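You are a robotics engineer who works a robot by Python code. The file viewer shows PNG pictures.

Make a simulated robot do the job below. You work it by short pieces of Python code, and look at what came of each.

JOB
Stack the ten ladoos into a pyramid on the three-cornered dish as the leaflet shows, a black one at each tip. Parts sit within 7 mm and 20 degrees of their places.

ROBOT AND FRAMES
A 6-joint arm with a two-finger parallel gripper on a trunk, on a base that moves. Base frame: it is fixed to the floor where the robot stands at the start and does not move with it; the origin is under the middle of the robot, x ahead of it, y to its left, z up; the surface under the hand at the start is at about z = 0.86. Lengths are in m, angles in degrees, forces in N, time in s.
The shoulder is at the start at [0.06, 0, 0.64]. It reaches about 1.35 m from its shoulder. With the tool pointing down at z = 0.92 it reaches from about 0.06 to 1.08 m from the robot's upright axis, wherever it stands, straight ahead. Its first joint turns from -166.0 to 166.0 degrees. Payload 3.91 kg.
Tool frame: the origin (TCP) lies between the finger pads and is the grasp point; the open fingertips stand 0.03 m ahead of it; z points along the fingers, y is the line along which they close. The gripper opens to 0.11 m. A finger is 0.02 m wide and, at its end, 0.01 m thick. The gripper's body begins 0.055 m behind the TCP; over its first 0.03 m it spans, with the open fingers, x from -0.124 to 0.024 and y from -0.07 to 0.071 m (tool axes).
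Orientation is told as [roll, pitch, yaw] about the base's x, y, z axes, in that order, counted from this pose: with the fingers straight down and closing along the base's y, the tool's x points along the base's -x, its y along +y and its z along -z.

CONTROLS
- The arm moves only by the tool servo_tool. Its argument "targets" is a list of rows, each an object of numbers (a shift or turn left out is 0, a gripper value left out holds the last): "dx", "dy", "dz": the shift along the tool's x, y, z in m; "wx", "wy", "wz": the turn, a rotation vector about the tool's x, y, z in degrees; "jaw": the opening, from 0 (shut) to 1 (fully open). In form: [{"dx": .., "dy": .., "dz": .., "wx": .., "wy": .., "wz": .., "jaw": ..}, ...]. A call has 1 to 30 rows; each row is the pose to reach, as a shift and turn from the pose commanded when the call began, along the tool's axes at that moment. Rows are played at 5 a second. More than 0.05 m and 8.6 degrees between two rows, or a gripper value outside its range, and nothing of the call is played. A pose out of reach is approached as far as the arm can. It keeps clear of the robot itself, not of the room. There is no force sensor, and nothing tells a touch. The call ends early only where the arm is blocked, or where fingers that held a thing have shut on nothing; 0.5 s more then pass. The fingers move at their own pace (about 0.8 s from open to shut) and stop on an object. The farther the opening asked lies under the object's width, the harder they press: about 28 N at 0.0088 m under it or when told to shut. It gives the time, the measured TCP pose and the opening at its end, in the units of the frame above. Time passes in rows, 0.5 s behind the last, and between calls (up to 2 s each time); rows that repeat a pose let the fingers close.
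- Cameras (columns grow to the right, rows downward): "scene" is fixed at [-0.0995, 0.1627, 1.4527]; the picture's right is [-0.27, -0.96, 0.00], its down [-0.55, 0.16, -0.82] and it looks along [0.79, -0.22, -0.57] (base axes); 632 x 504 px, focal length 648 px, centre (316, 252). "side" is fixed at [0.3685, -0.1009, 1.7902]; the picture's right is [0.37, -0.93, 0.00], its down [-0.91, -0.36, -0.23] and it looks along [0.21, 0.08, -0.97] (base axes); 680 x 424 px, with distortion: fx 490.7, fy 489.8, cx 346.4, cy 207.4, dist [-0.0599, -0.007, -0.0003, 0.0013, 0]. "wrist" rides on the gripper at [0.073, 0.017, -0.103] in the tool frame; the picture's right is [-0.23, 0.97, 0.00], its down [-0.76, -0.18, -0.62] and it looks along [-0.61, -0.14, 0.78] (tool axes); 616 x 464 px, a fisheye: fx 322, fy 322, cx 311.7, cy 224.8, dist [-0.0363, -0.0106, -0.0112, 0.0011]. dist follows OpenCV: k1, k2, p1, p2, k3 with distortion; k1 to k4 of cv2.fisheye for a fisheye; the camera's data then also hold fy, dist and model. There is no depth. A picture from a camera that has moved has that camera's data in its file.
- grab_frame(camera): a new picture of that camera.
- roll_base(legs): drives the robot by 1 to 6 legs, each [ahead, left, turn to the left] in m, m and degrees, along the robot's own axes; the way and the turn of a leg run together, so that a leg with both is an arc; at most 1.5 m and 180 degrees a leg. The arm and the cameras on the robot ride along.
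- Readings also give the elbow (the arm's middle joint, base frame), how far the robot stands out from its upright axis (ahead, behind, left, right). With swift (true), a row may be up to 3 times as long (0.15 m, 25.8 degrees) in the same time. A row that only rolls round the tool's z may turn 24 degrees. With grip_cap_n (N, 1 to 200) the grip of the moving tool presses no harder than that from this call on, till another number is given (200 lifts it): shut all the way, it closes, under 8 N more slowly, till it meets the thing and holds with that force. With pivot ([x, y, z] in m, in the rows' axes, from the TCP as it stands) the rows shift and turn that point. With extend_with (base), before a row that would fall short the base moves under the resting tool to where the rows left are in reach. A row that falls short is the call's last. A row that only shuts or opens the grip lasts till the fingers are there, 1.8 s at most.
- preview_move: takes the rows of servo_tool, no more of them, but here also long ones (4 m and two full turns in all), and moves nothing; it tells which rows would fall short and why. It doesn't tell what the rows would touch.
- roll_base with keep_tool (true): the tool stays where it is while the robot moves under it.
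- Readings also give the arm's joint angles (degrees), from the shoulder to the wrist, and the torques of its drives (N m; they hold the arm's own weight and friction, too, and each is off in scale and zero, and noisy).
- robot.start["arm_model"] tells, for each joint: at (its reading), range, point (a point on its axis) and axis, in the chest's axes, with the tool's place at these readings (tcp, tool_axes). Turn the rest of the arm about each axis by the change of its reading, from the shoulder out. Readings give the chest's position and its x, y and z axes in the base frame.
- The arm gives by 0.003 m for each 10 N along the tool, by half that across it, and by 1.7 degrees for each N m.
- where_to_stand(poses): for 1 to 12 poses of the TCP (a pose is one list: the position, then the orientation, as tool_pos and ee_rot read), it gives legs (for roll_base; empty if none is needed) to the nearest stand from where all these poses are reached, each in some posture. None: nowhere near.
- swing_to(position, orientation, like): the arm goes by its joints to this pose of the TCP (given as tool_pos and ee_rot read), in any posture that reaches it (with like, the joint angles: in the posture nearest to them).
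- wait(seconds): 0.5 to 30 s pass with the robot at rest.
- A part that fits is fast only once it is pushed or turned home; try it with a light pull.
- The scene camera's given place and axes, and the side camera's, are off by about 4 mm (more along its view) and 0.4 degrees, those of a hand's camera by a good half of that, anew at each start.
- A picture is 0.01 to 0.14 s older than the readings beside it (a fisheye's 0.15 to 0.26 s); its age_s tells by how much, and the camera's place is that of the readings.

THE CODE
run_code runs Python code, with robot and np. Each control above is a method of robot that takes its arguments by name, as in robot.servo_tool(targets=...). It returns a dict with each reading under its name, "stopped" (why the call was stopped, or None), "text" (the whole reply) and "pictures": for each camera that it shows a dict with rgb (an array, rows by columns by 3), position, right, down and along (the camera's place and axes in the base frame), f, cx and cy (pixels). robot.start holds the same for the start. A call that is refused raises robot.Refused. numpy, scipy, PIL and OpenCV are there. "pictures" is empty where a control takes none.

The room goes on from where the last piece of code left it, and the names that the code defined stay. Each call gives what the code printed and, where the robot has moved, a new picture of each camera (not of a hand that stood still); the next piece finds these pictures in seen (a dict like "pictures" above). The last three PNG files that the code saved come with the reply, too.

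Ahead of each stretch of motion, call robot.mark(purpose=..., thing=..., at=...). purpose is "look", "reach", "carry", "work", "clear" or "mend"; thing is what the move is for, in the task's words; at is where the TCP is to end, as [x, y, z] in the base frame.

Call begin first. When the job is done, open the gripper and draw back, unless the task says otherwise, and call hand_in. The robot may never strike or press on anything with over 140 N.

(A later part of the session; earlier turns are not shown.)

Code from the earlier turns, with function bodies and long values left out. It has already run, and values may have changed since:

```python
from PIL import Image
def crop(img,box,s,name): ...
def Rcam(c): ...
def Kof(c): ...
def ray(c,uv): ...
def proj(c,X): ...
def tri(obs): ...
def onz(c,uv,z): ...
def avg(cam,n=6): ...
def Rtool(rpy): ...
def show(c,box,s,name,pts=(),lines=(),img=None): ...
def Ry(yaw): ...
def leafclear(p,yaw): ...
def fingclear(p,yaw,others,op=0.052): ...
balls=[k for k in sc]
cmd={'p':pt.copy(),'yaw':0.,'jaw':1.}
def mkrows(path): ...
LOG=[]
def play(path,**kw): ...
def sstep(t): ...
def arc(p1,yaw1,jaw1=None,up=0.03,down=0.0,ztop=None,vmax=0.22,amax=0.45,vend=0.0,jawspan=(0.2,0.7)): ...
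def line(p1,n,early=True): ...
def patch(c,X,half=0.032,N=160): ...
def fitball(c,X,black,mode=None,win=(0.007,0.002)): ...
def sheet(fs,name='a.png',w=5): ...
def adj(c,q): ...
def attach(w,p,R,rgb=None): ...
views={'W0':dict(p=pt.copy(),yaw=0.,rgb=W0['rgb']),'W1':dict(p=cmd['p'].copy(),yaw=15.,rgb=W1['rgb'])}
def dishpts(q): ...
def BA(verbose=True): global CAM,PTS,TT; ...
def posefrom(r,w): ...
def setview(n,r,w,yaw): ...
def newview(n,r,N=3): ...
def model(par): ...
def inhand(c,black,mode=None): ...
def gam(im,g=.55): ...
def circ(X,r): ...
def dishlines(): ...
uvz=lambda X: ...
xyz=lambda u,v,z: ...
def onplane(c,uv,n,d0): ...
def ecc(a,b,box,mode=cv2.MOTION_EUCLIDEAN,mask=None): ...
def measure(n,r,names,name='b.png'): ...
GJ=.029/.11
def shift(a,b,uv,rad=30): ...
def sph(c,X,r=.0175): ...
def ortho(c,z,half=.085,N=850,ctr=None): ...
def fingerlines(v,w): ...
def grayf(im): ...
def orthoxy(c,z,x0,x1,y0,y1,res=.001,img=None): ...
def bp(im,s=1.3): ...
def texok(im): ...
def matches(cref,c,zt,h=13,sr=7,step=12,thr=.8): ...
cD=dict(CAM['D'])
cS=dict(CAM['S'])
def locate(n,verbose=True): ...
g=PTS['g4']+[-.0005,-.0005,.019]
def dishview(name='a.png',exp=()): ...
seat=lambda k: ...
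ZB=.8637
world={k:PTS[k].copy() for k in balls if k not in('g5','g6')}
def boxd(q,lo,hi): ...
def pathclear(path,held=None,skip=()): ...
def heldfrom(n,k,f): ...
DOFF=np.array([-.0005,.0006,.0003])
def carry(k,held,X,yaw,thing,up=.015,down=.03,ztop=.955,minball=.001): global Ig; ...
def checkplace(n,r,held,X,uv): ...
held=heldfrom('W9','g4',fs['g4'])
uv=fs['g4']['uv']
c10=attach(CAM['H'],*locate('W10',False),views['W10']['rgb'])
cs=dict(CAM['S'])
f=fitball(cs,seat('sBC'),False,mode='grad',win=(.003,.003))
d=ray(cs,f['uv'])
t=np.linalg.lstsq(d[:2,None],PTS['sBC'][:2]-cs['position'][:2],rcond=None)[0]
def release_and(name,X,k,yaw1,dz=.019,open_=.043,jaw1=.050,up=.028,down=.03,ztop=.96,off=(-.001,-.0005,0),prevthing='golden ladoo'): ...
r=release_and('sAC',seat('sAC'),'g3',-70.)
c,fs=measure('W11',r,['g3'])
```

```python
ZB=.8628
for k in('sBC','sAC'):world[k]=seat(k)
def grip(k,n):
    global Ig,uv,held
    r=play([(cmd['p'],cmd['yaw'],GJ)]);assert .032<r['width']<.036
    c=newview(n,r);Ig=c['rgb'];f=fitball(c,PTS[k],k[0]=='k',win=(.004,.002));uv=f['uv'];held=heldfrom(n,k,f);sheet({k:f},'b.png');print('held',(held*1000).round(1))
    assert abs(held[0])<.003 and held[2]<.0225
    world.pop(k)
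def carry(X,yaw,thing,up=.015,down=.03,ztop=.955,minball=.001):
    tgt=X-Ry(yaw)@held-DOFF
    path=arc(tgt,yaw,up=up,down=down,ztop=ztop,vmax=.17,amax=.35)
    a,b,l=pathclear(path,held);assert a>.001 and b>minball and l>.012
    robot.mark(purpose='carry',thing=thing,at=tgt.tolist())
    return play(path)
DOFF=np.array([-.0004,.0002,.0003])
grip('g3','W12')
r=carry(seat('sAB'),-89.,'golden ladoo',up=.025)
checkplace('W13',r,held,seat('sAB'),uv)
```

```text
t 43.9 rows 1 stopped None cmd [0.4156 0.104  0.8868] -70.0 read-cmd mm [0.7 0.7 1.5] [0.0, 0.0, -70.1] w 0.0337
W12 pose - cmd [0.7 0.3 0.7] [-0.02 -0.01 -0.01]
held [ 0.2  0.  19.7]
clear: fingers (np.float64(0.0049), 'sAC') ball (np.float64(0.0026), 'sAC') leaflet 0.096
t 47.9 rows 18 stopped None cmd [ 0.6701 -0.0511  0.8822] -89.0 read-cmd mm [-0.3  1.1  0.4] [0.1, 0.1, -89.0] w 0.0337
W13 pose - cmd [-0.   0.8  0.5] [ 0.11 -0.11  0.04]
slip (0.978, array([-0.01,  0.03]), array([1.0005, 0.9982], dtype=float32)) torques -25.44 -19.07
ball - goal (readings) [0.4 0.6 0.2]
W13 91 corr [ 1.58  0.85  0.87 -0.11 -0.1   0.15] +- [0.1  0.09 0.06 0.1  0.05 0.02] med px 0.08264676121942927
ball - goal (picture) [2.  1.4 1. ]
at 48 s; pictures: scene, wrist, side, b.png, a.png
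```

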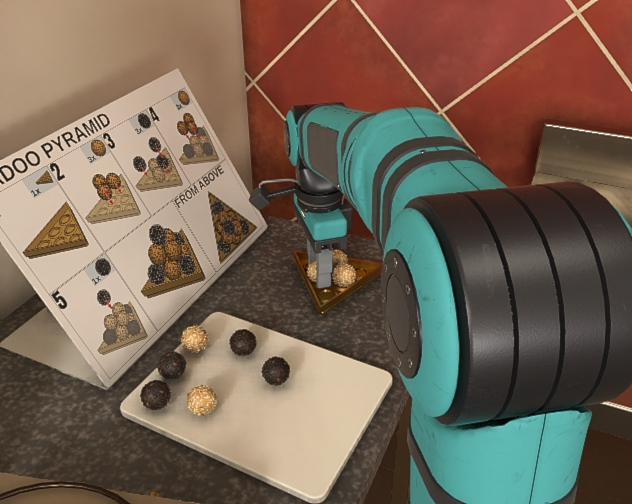

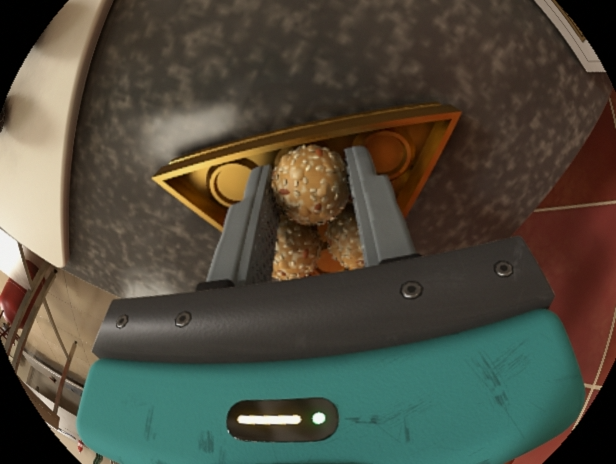

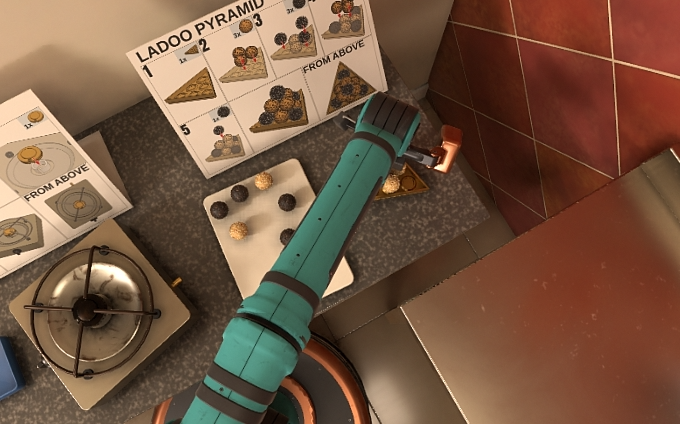

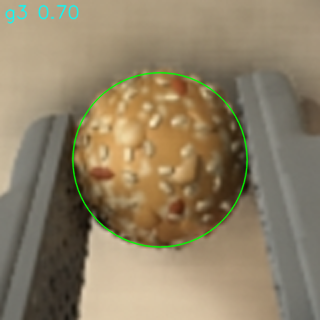

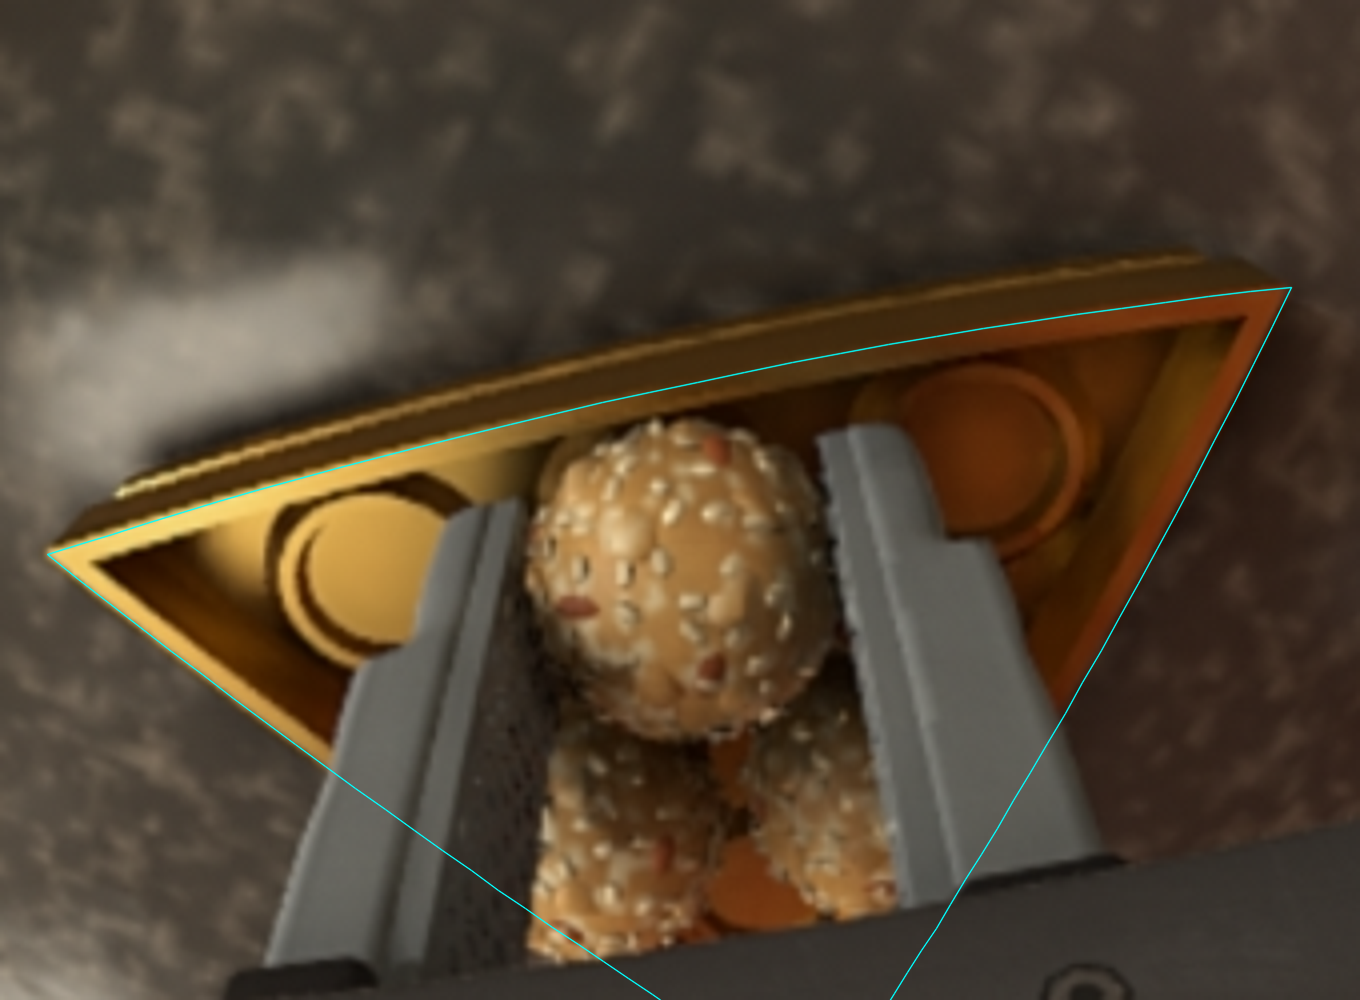

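```python
r=release_and('sAB',seat('sAB'),'k4',-89.,dz=.0198)
c,fs=measure('W14',r,['k4'])
_=dishview(exp=[seat('sBC'),seat('sAC'),seat('sAB')])
```

```text
clear: fingers (np.float64(0.0036), 'sAB') ball (1,) leaflet 0.096
t 48.5 rows 1 stopped None cmd [ 0.6701 -0.0511  0.8822] -89.0 read-cmd mm [ 0.7 -0.6 -0.5] [0.0, 0.1, -88.9] w 0.0426
t 51.8 rows 14 stopped None cmd [0.4763 0.0592 0.8876] -89.0 read-cmd mm [ 0.2  0.6 -0.8] [0.0, 0.1, -88.9] w 0.0496
W14 pose - cmd [-0.1  0.7 -0.8] [ 0.06 -0.06  0.09]
k4 d mm [-0.6  0.7  0. ] in tool [ 0.5  0.4 19. ] r 17.19
at 52 s; pictures: scene, wrist, side, b.png, a.png
```

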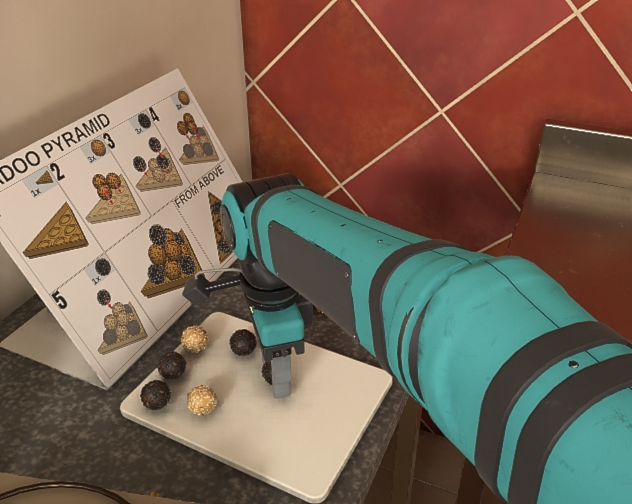

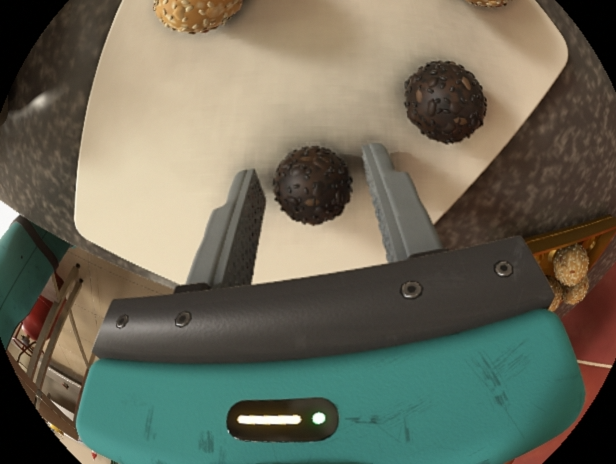

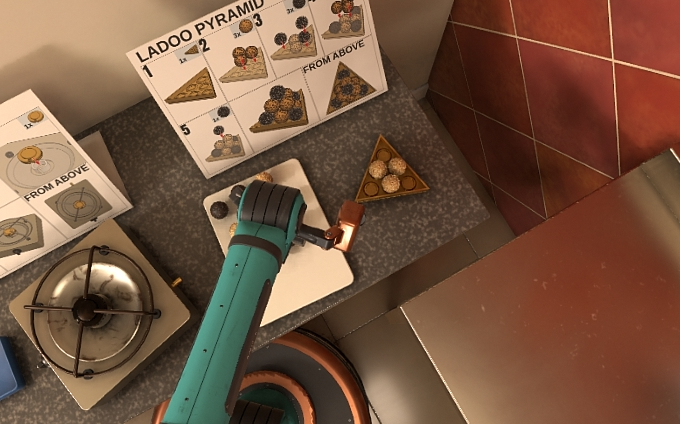

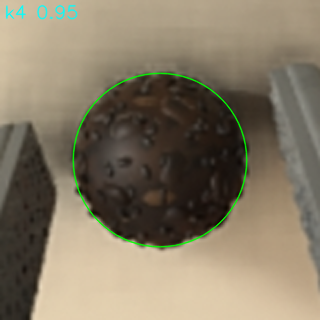

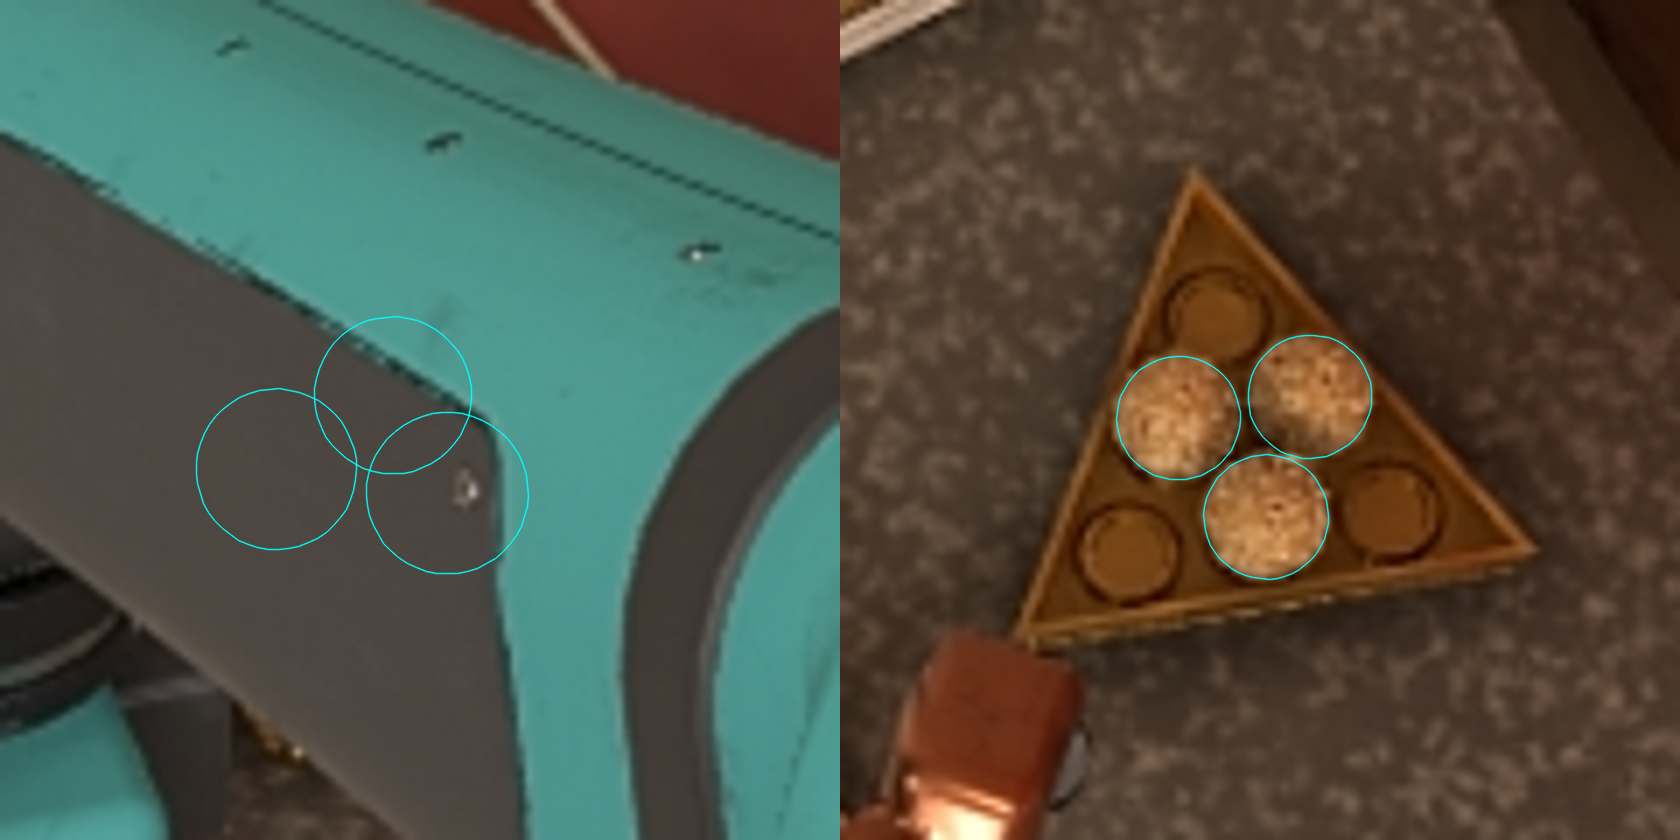

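```python
grip('k4','W15')
def cornerX(k): return np.r_[PTS[k][:2],.8873-held[2]]
DOFF=np.array([.0008,.0009,.0004])
r=carry(cornerX('sC'),-89.,'black ladoo',up=.02,down=.027)
checkplace('W16',r,held,seat('sC'),uv)
```

```text
t 52.3 rows 1 stopped None cmd [0.4763 0.0592 0.8876] -89.0 read-cmd mm [1.5 0.4 1.2] [0.0, 0.1, -88.9] w 0.0335
W15 pose - cmd [0.9 0.3 0.5] [ 0.02 -0.03  0.1 ]
held [-1.2  0.  20.3]
clear: fingers (np.float64(0.0051), 'sBC') ball (np.float64(0.0035), 'sBC') leaflet 0.138
t 56.0 rows 17 stopped None cmd [ 0.6702 -0.1162  0.8869] -89.0 read-cmd mm [1.3 0.7 2.3] [0.0, 0.1, -88.9] w 0.0335
W16 pose - cmd [0.6 1.  2.2] [0.08 0.01 0.13]
slip (0.976, array([ 0.06, -0.06]), array([1.0012, 0.9942], dtype=float32)) torques -26.07 -18.4
ball - goal (readings) [-0.2  0.1  6.1]
W16 86 corr [ 0.67 -0.16  0.56 -0.02  0.04  0.01] +- [0.16 0.1  0.09 0.09 0.07 0.03] med px 0.07664832299136037
ball - goal (picture) [ 0.5 -0.   6.6]
at 56 s; pictures: scene, wrist, side, b.png, a.png
```

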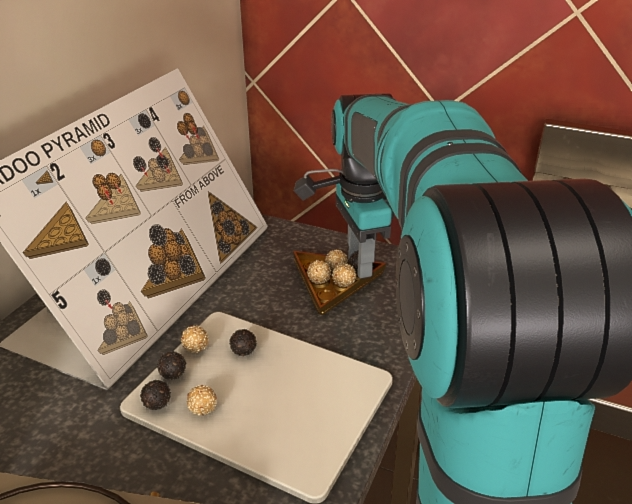

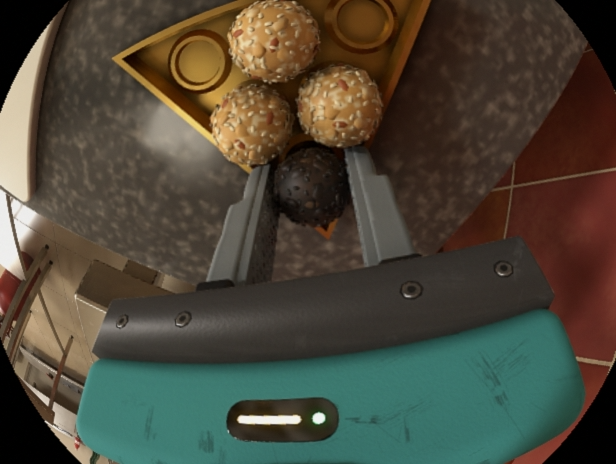

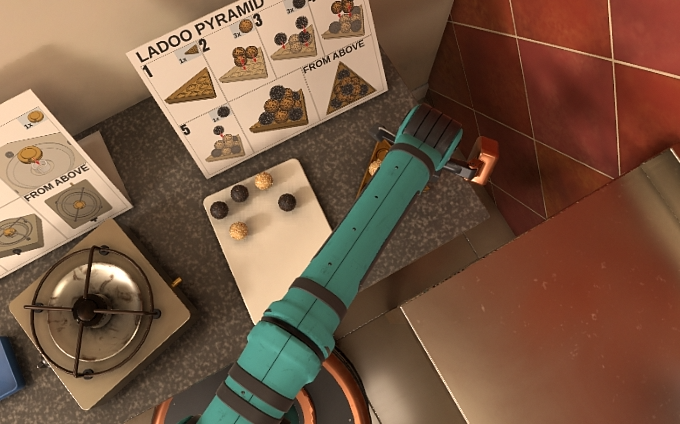

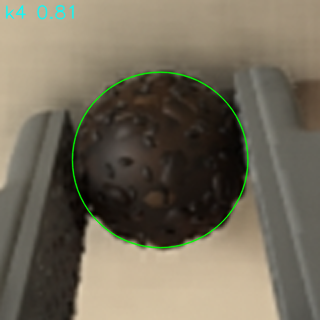

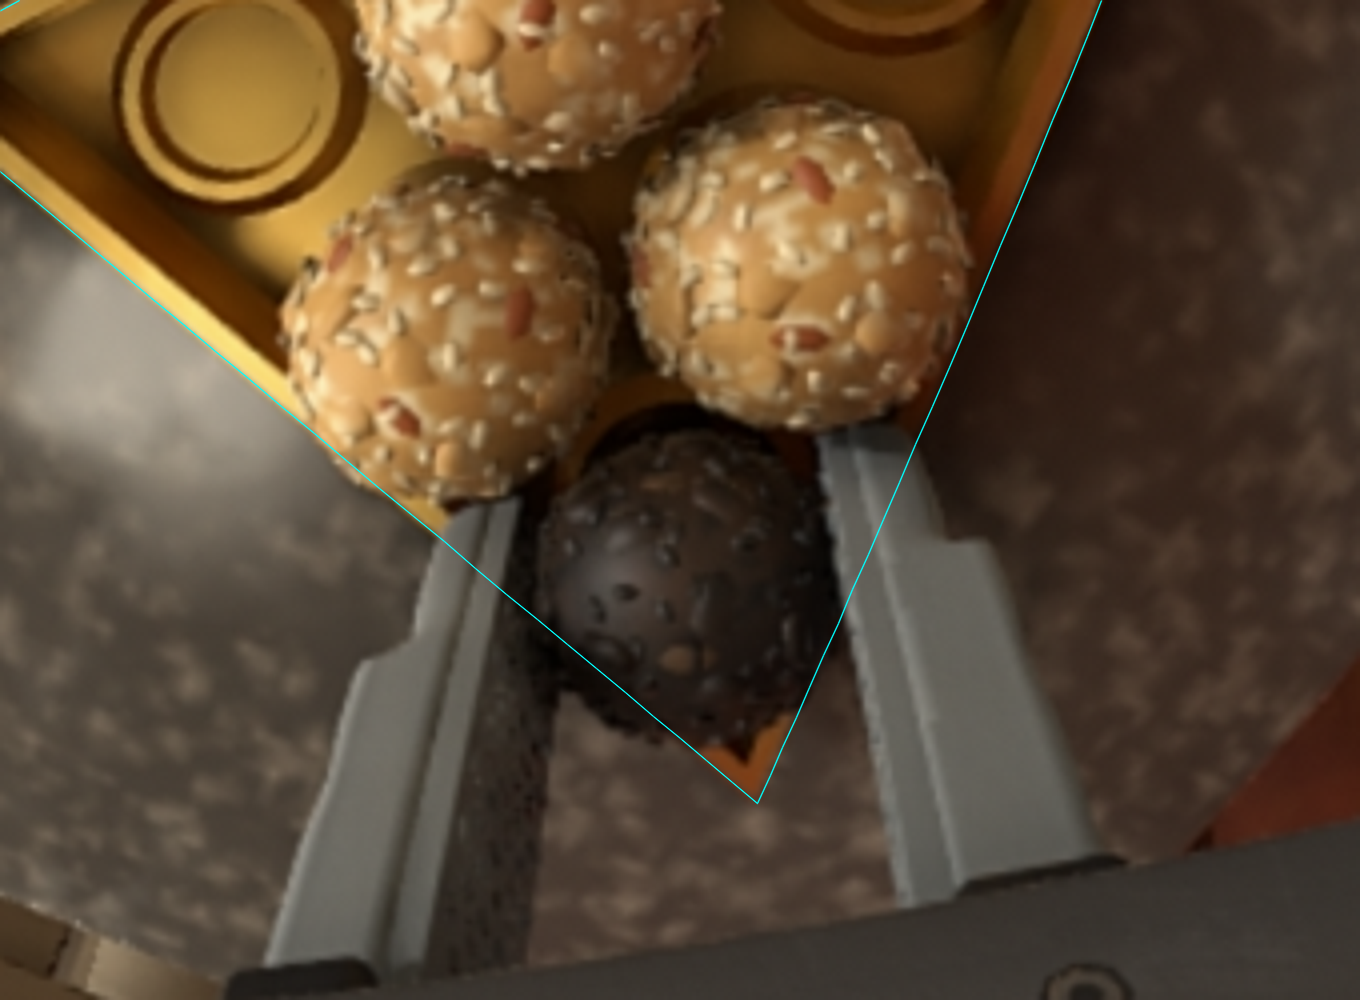

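```python
BL=tri([(cS,np.array((108,388.))),(cD,np.array((207.6,179)))])[0];BR=tri([(cS,np.array((268,226.))),(cD,np.array((388,90.)))])[0];e=(BR-BL)/np.linalg.norm(BR-BL)
TL=onplane(cD,(125.6,53),e,BL@e);nL=np.cross(BR-BL,TL-BL);nL/=np.linalg.norm(nL)*np.sign(nL[2]);print(BL,BR,TL,nL)
for k in('k1','k2','k3','g1','g2','sA'):
    p=np.r_[PTS[k][:2],.887];print(k,[(y,int(1000*leafclear(p,y)),int(1000*fingclear(p,y,[o for n,o in world.items() if n!=k],.05))) for y in(-89,-70,-55,-45,-29,-15,0,15,31)])
r=release_and('sC',seat('sC'),'k1',-52.,dz=.0202,prevthing='black ladoo')
c,fs=measure('W17',r,['k1'])
_=dishview(exp=[X for k,X in world.items() if k[0] in'su'])
```

```text
[0.53084216 0.26644193 0.84166149] [ 0.8488451  -0.0068418   0.84394213] [0.62832395 0.38204163 1.10124643] [-0.56526463 -0.65356226  0.50332124]
k1 [(-89, 31, -1), (-70, 34, 9), (-55, 33, 16), (-45, 33, 19), (-29, 15, 23), (-15, -5, 21), (0, -20, 13), (15, -26, 4), (31, -22, -1)]
k2 [(-89, 41, -1), (-70, 44, 9), (-55, 43, 5), (-45, 44, 2), (-29, 26, 2), (-15, 5, 2), (0, -9, 2), (15, -15, 9), (31, -11, 0)]
k3 [(-89, 82, 32), (-70, 85, 21), (-55, 84, 13), (-45, 85, 10), (-29, 67, 10), (-15, 46, 10), (0, 31, 10), (15, 25, 15), (31, 29, 23)]
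g1 [(-89, 29, 6), (-70, 32, 17), (-55, 31, 13), (-45, 32, 10), (-29, 14, 10), (-15, -7, 10), (0, -21, 10), (15, -27, 4), (31, -23, -1)]
g2 [(-89, 88, 19), (-70, 91, 13), (-55, 90, 5), (-45, 91, 2), (-29, 73, 2), (-15, 52, 2), (0, 37, 2), (15, 31, 9), (31, 35, 18)]
sA [(-89, 79, -16), (-70, 82, -15), (-55, 81, -11), (-45, 81, -17), (-29, 63, -16), (-15, 42, -17), (0, 27, -9), (15, 22, -1), (31, 26, 5)]
clear: fingers (np.float64(0.0032), 'sC') ball (1,) leaflet 0.035
t 56.6 rows 1 stopped None cmd [ 0.6702 -0.1162  0.8869] -89.0 read-cmd mm [1.2 0.7 2.3] [0.0, 0.1, -88.9] w 0.0425
t 60.4 rows 17 stopped None cmd [0.5212 0.1837 0.888 ] -52.0 read-cmd mm [1.  0.1 1.1] [-0.1, 0.0, -51.9] w 0.0496
W17 pose - cmd [1.4 0.8 2. ] [-0.08  0.04  0.11]
k1 d mm [-0.1  0.6  0. ] in tool [ 0.6 -0.2 22.2] r 17.35
at 60 s; pictures: scene, wrist, side, b.png, a.png
```

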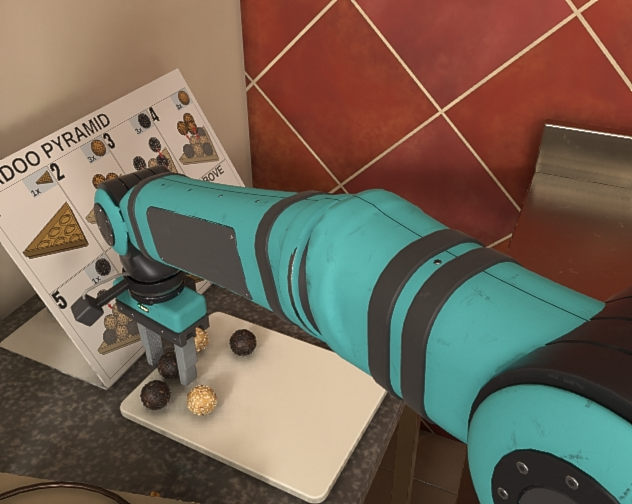

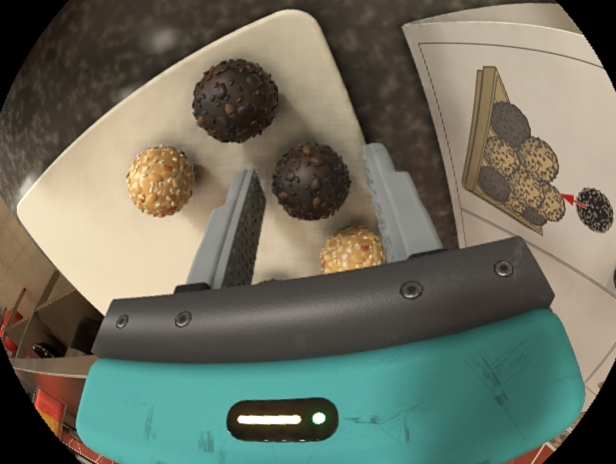

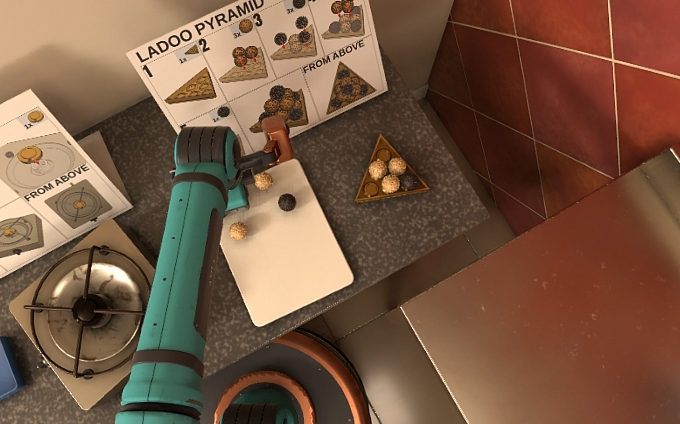

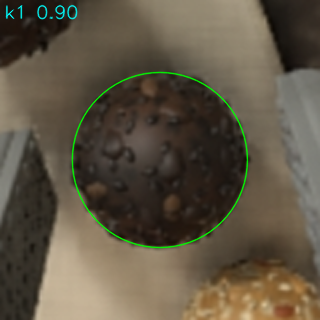

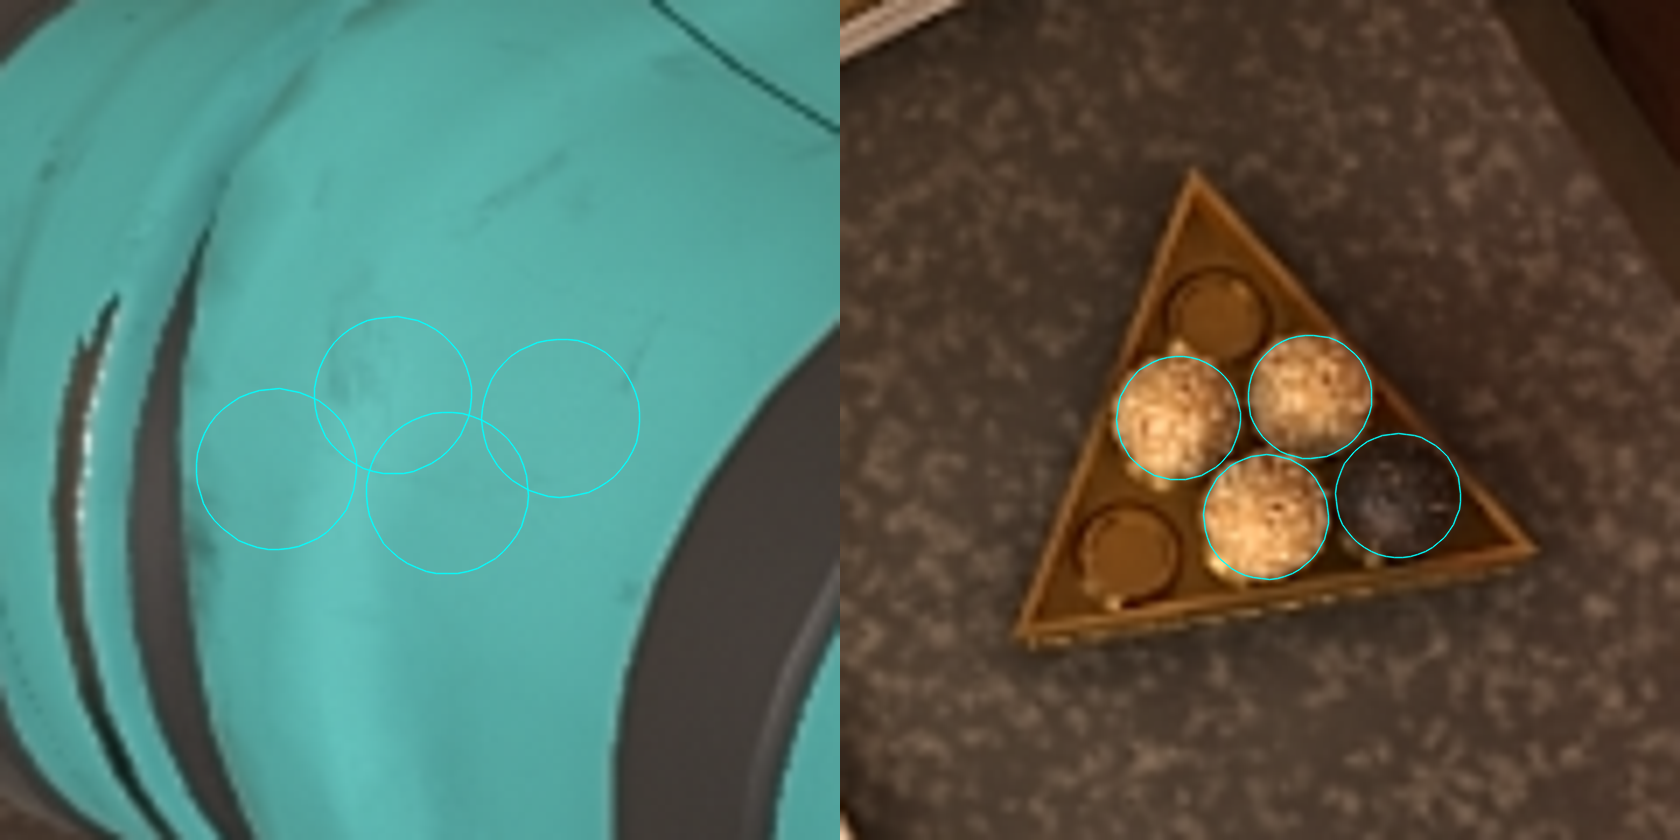

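```python
def grip(k,n,sh=None):
    global Ig,uv,held
    p=cmd['p']+(0 if sh is None else np.array(sh))
    r=play(([] if sh is None else [(p,cmd['yaw'],cmd['jaw'])])+[(p,cmd['yaw'],GJ)]);assert .032<r['width']<.036
    c=newview(n,r);Ig=c['rgb'];f=fitball(c,PTS[k],k[0]=='k',win=(.004,.002));uv=f['uv'];held=heldfrom(n,k,f);sheet({k:f},'b.png');print('held',(held*1000).round(1))
    world.pop(k)
    assert abs(held[0])<.003 and held[2]<.022
def cornerX(k): return np.r_[PTS[k][:2],.8883-held[2]]
grip('k1','W18',[0,0,-.0012])
DOFF=np.array([.0,.0005,.0004])
r=carry(cornerX('sB'),-29.,'black ladoo',up=.028,down=.027,ztop=.96)
checkplace('W19',r,held,seat('sB'),uv)
```

```text
t 61.0 rows 2 stopped None cmd [0.5212 0.1837 0.8868] -52.0 read-cmd mm [ 1.7 -0.5  1. ] [-0.2, 0.0, -51.9] w 0.0337
W18 pose - cmd [ 1.4 -0.1  0.9] [-0.11  0.08  0.07]
held [ 0.3  0.  19.9]
clear: fingers (np.float64(0.0048), 'sAB') ball (np.float64(0.0029), 'sBC') leaflet 0.035
t 64.8 rows 17 stopped None cmd [ 0.6319 -0.0521  0.8879] -29.0 read-cmd mm [1.  0.4 0.8] [0.2, -0.1, -29.3] w 0.0337
W19 pose - cmd [1.1 0.4 0.5] [ 0.07 -0.18 -0.18]
slip (0.908, array([ 0.68, -0.29]), array([1.0043, 1.0053], dtype=float32)) torques -21.6 -19.14
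ball - goal (readings) [ 1.2 -0.   5.6]
W19 169 corr [-0.49  0.11  1.13 -0.02 -0.08  0.04] +- [0.07 0.07 0.05 0.04 0.06 0.02] med px 0.09793858941179678
ball - goal (picture) [0.7 0.1 6.8]
at 65 s; pictures: scene, wrist, side, b.png, a.png
```

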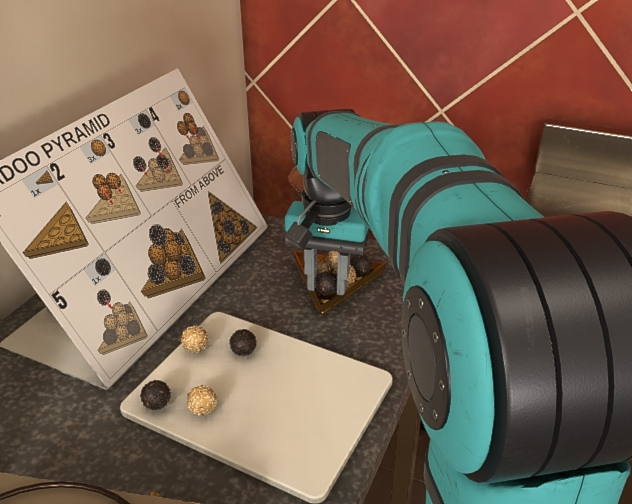

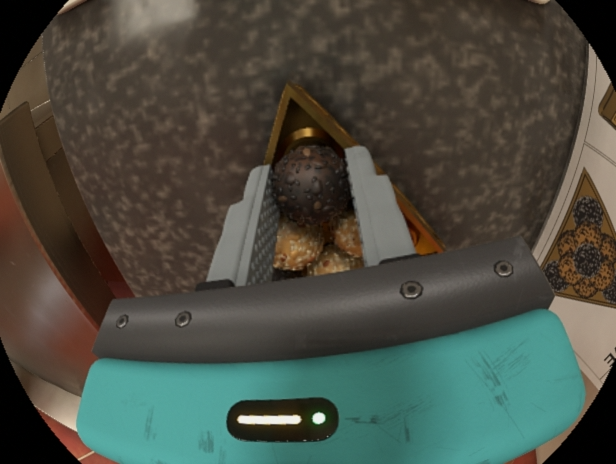

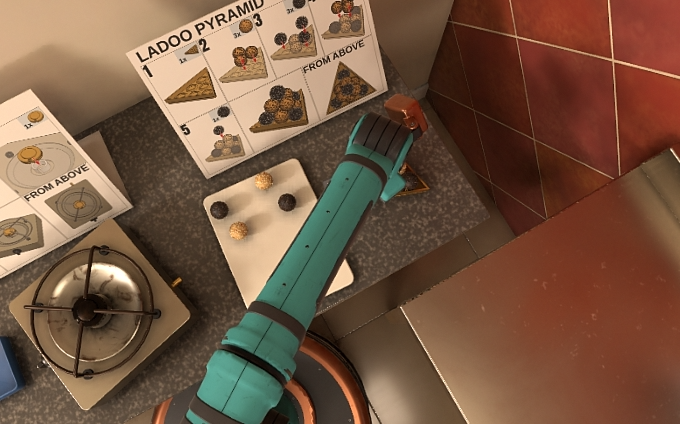

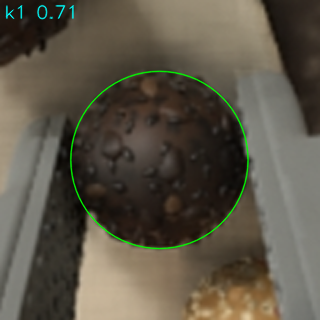

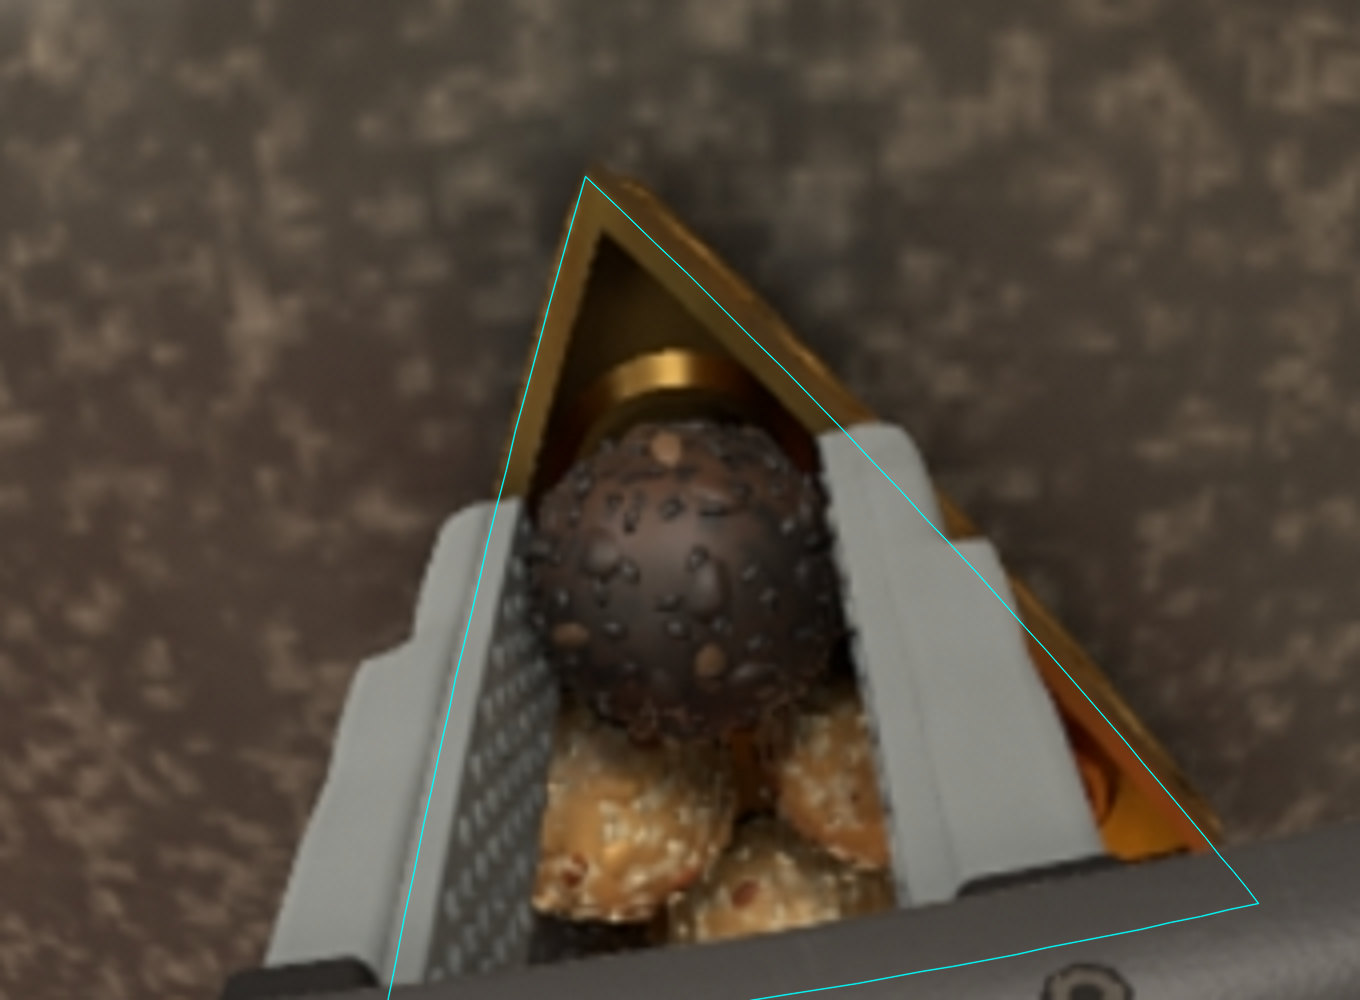

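```python
r=release_and('sB',seat('sB'),'k3',0.,dz=.0196,prevthing='black ladoo')
c,fs=measure('W20',r,['k3'])
_=dishview(exp=[X for k,X in world.items() if k[0] in'su'])
```

```text
clear: fingers (np.float64(0.0036), 'sB') ball (1,) leaflet 0.032
t 65.6 rows 1 stopped None cmd [ 0.6319 -0.0521  0.8879] -29.0 read-cmd mm [1.  0.7 0.8] [0.1, 0.0, -29.3] w 0.0424
t 68.8 rows 13 stopped None cmd [0.539  0.0896 0.8874] 0.0 read-cmd mm [ 1.1  1.1 -0.3] [0.0, -0.1, 0.0] w 0.0495
W20 pose - cmd [ 1.3  0.7 -0.7] [ 0.07 -0.12  0.02]
k3 d mm [0.6 0.7 0. ] in tool [-0.3  0.5 18.9] r 17.41
at 69 s; pictures: scene, wrist, side, b.png, a.png
```

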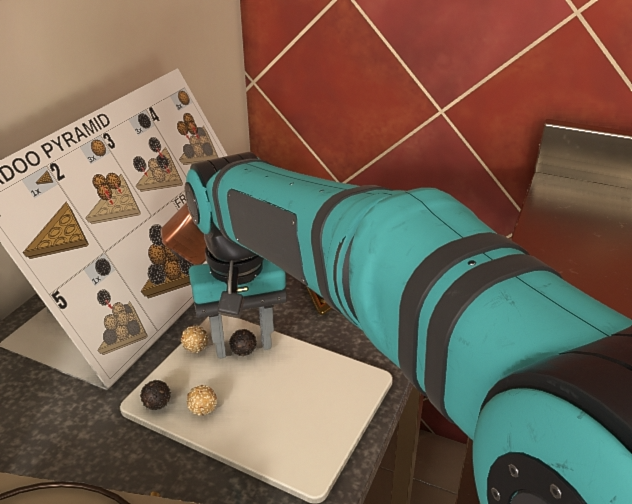

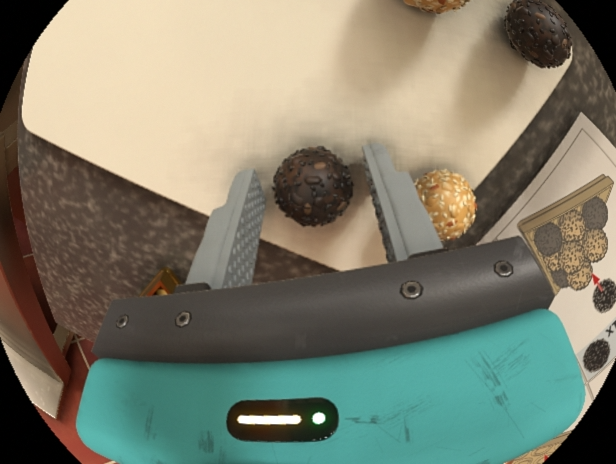

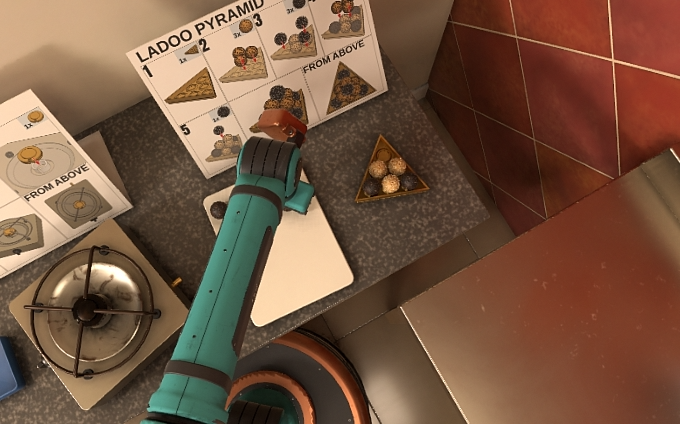

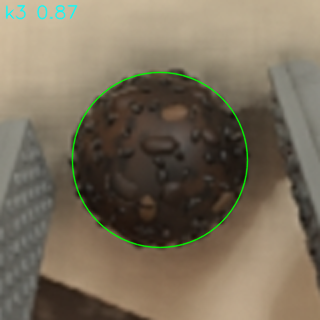

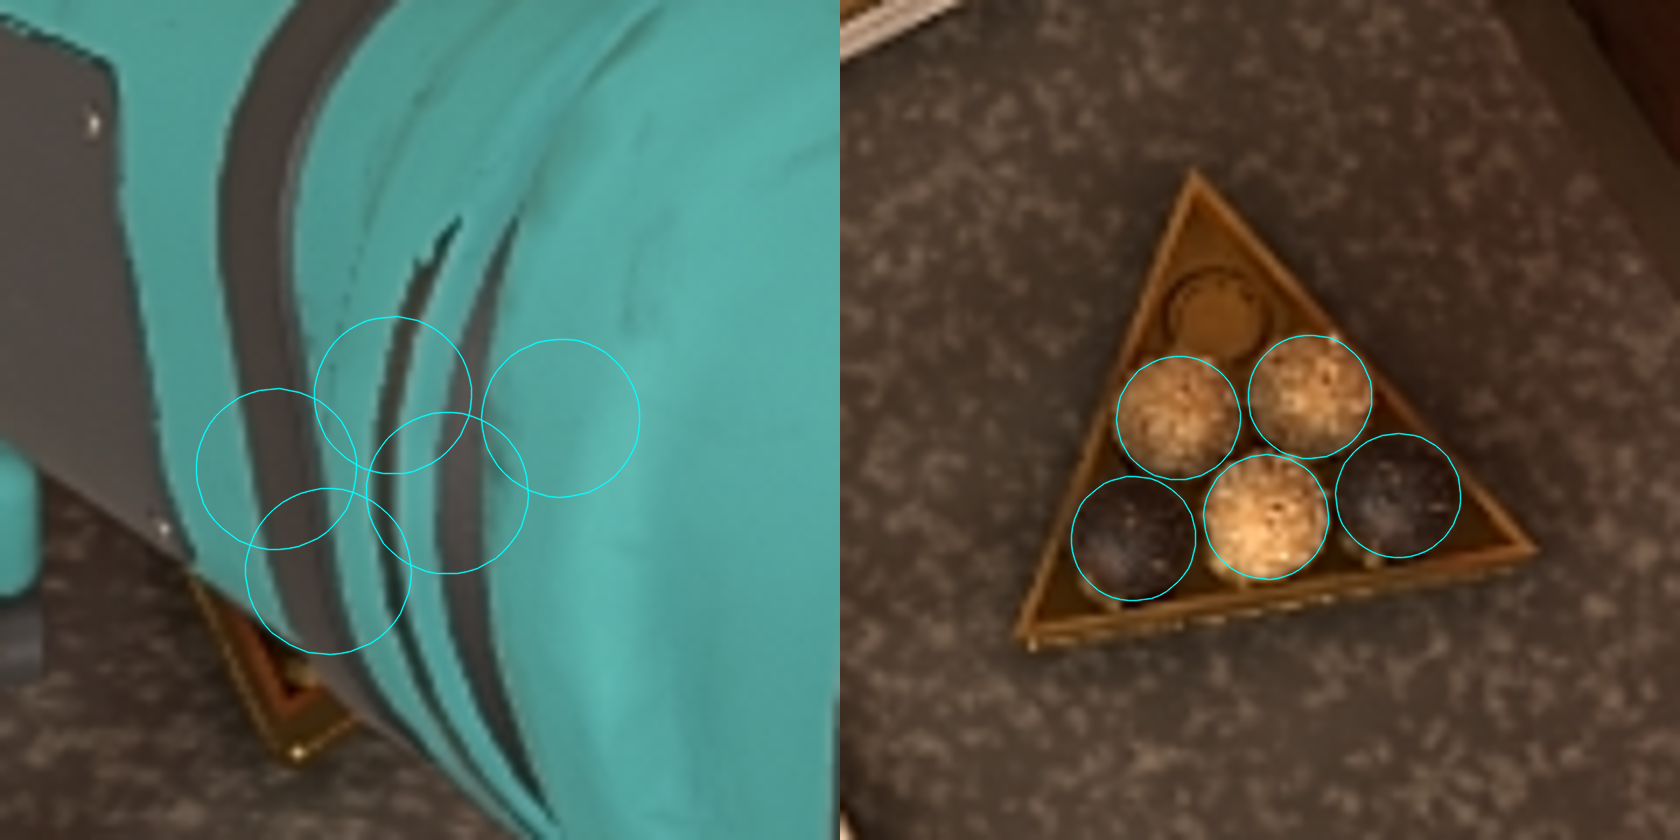

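```python
grip('k3','W21')
DOFF=np.array([.0,.0005,.0004])
r=carry(cornerX('sA'),31.,'black ladoo',up=.02,down=.027,ztop=.955)
checkplace('W22',r,held,seat('sA'),uv)
```

```text
t 69.3 rows 1 stopped None cmd [0.539  0.0896 0.8874] 0.0 read-cmd mm [ 1.   1.4 -0.5] [0.0, 0.0, 0.0] w 0.0335
W21 pose - cmd [ 1.2  1.  -0.9] [ 0.06 -0.05  0.02]
held [-0.3  0.  18.7]
clear: fingers (np.float64(0.0048), 'sAC') ball (np.float64(0.0031), 'sAC') leaflet 0.027
t 72.8 rows 16 stopped None cmd [ 0.7074 -0.0505  0.8879] 31.0 read-cmd mm [1.  1.7 1.3] [0.2, 0.0, 31.1] w 0.0335
W22 pose - cmd [1.  1.6 0.9] [0.15 0.02 0.04]
slip (0.869, array([0.95, 0.43]), array([1.027 , 1.0075], dtype=float32)) torques -29.62 -18.99
ball - goal (readings) [1.  1.1 7.3]
W22 87 corr [ 0.2  -1.05  3.31  0.07 -0.03 -0.05] +- [0.12 0.14 0.08 0.06 0.09 0.03] med px 0.10163680841431244
ball - goal (picture) [ 1.2  0.1 10.6]
at 73 s; pictures: scene, wrist, side, b.png, a.png
```

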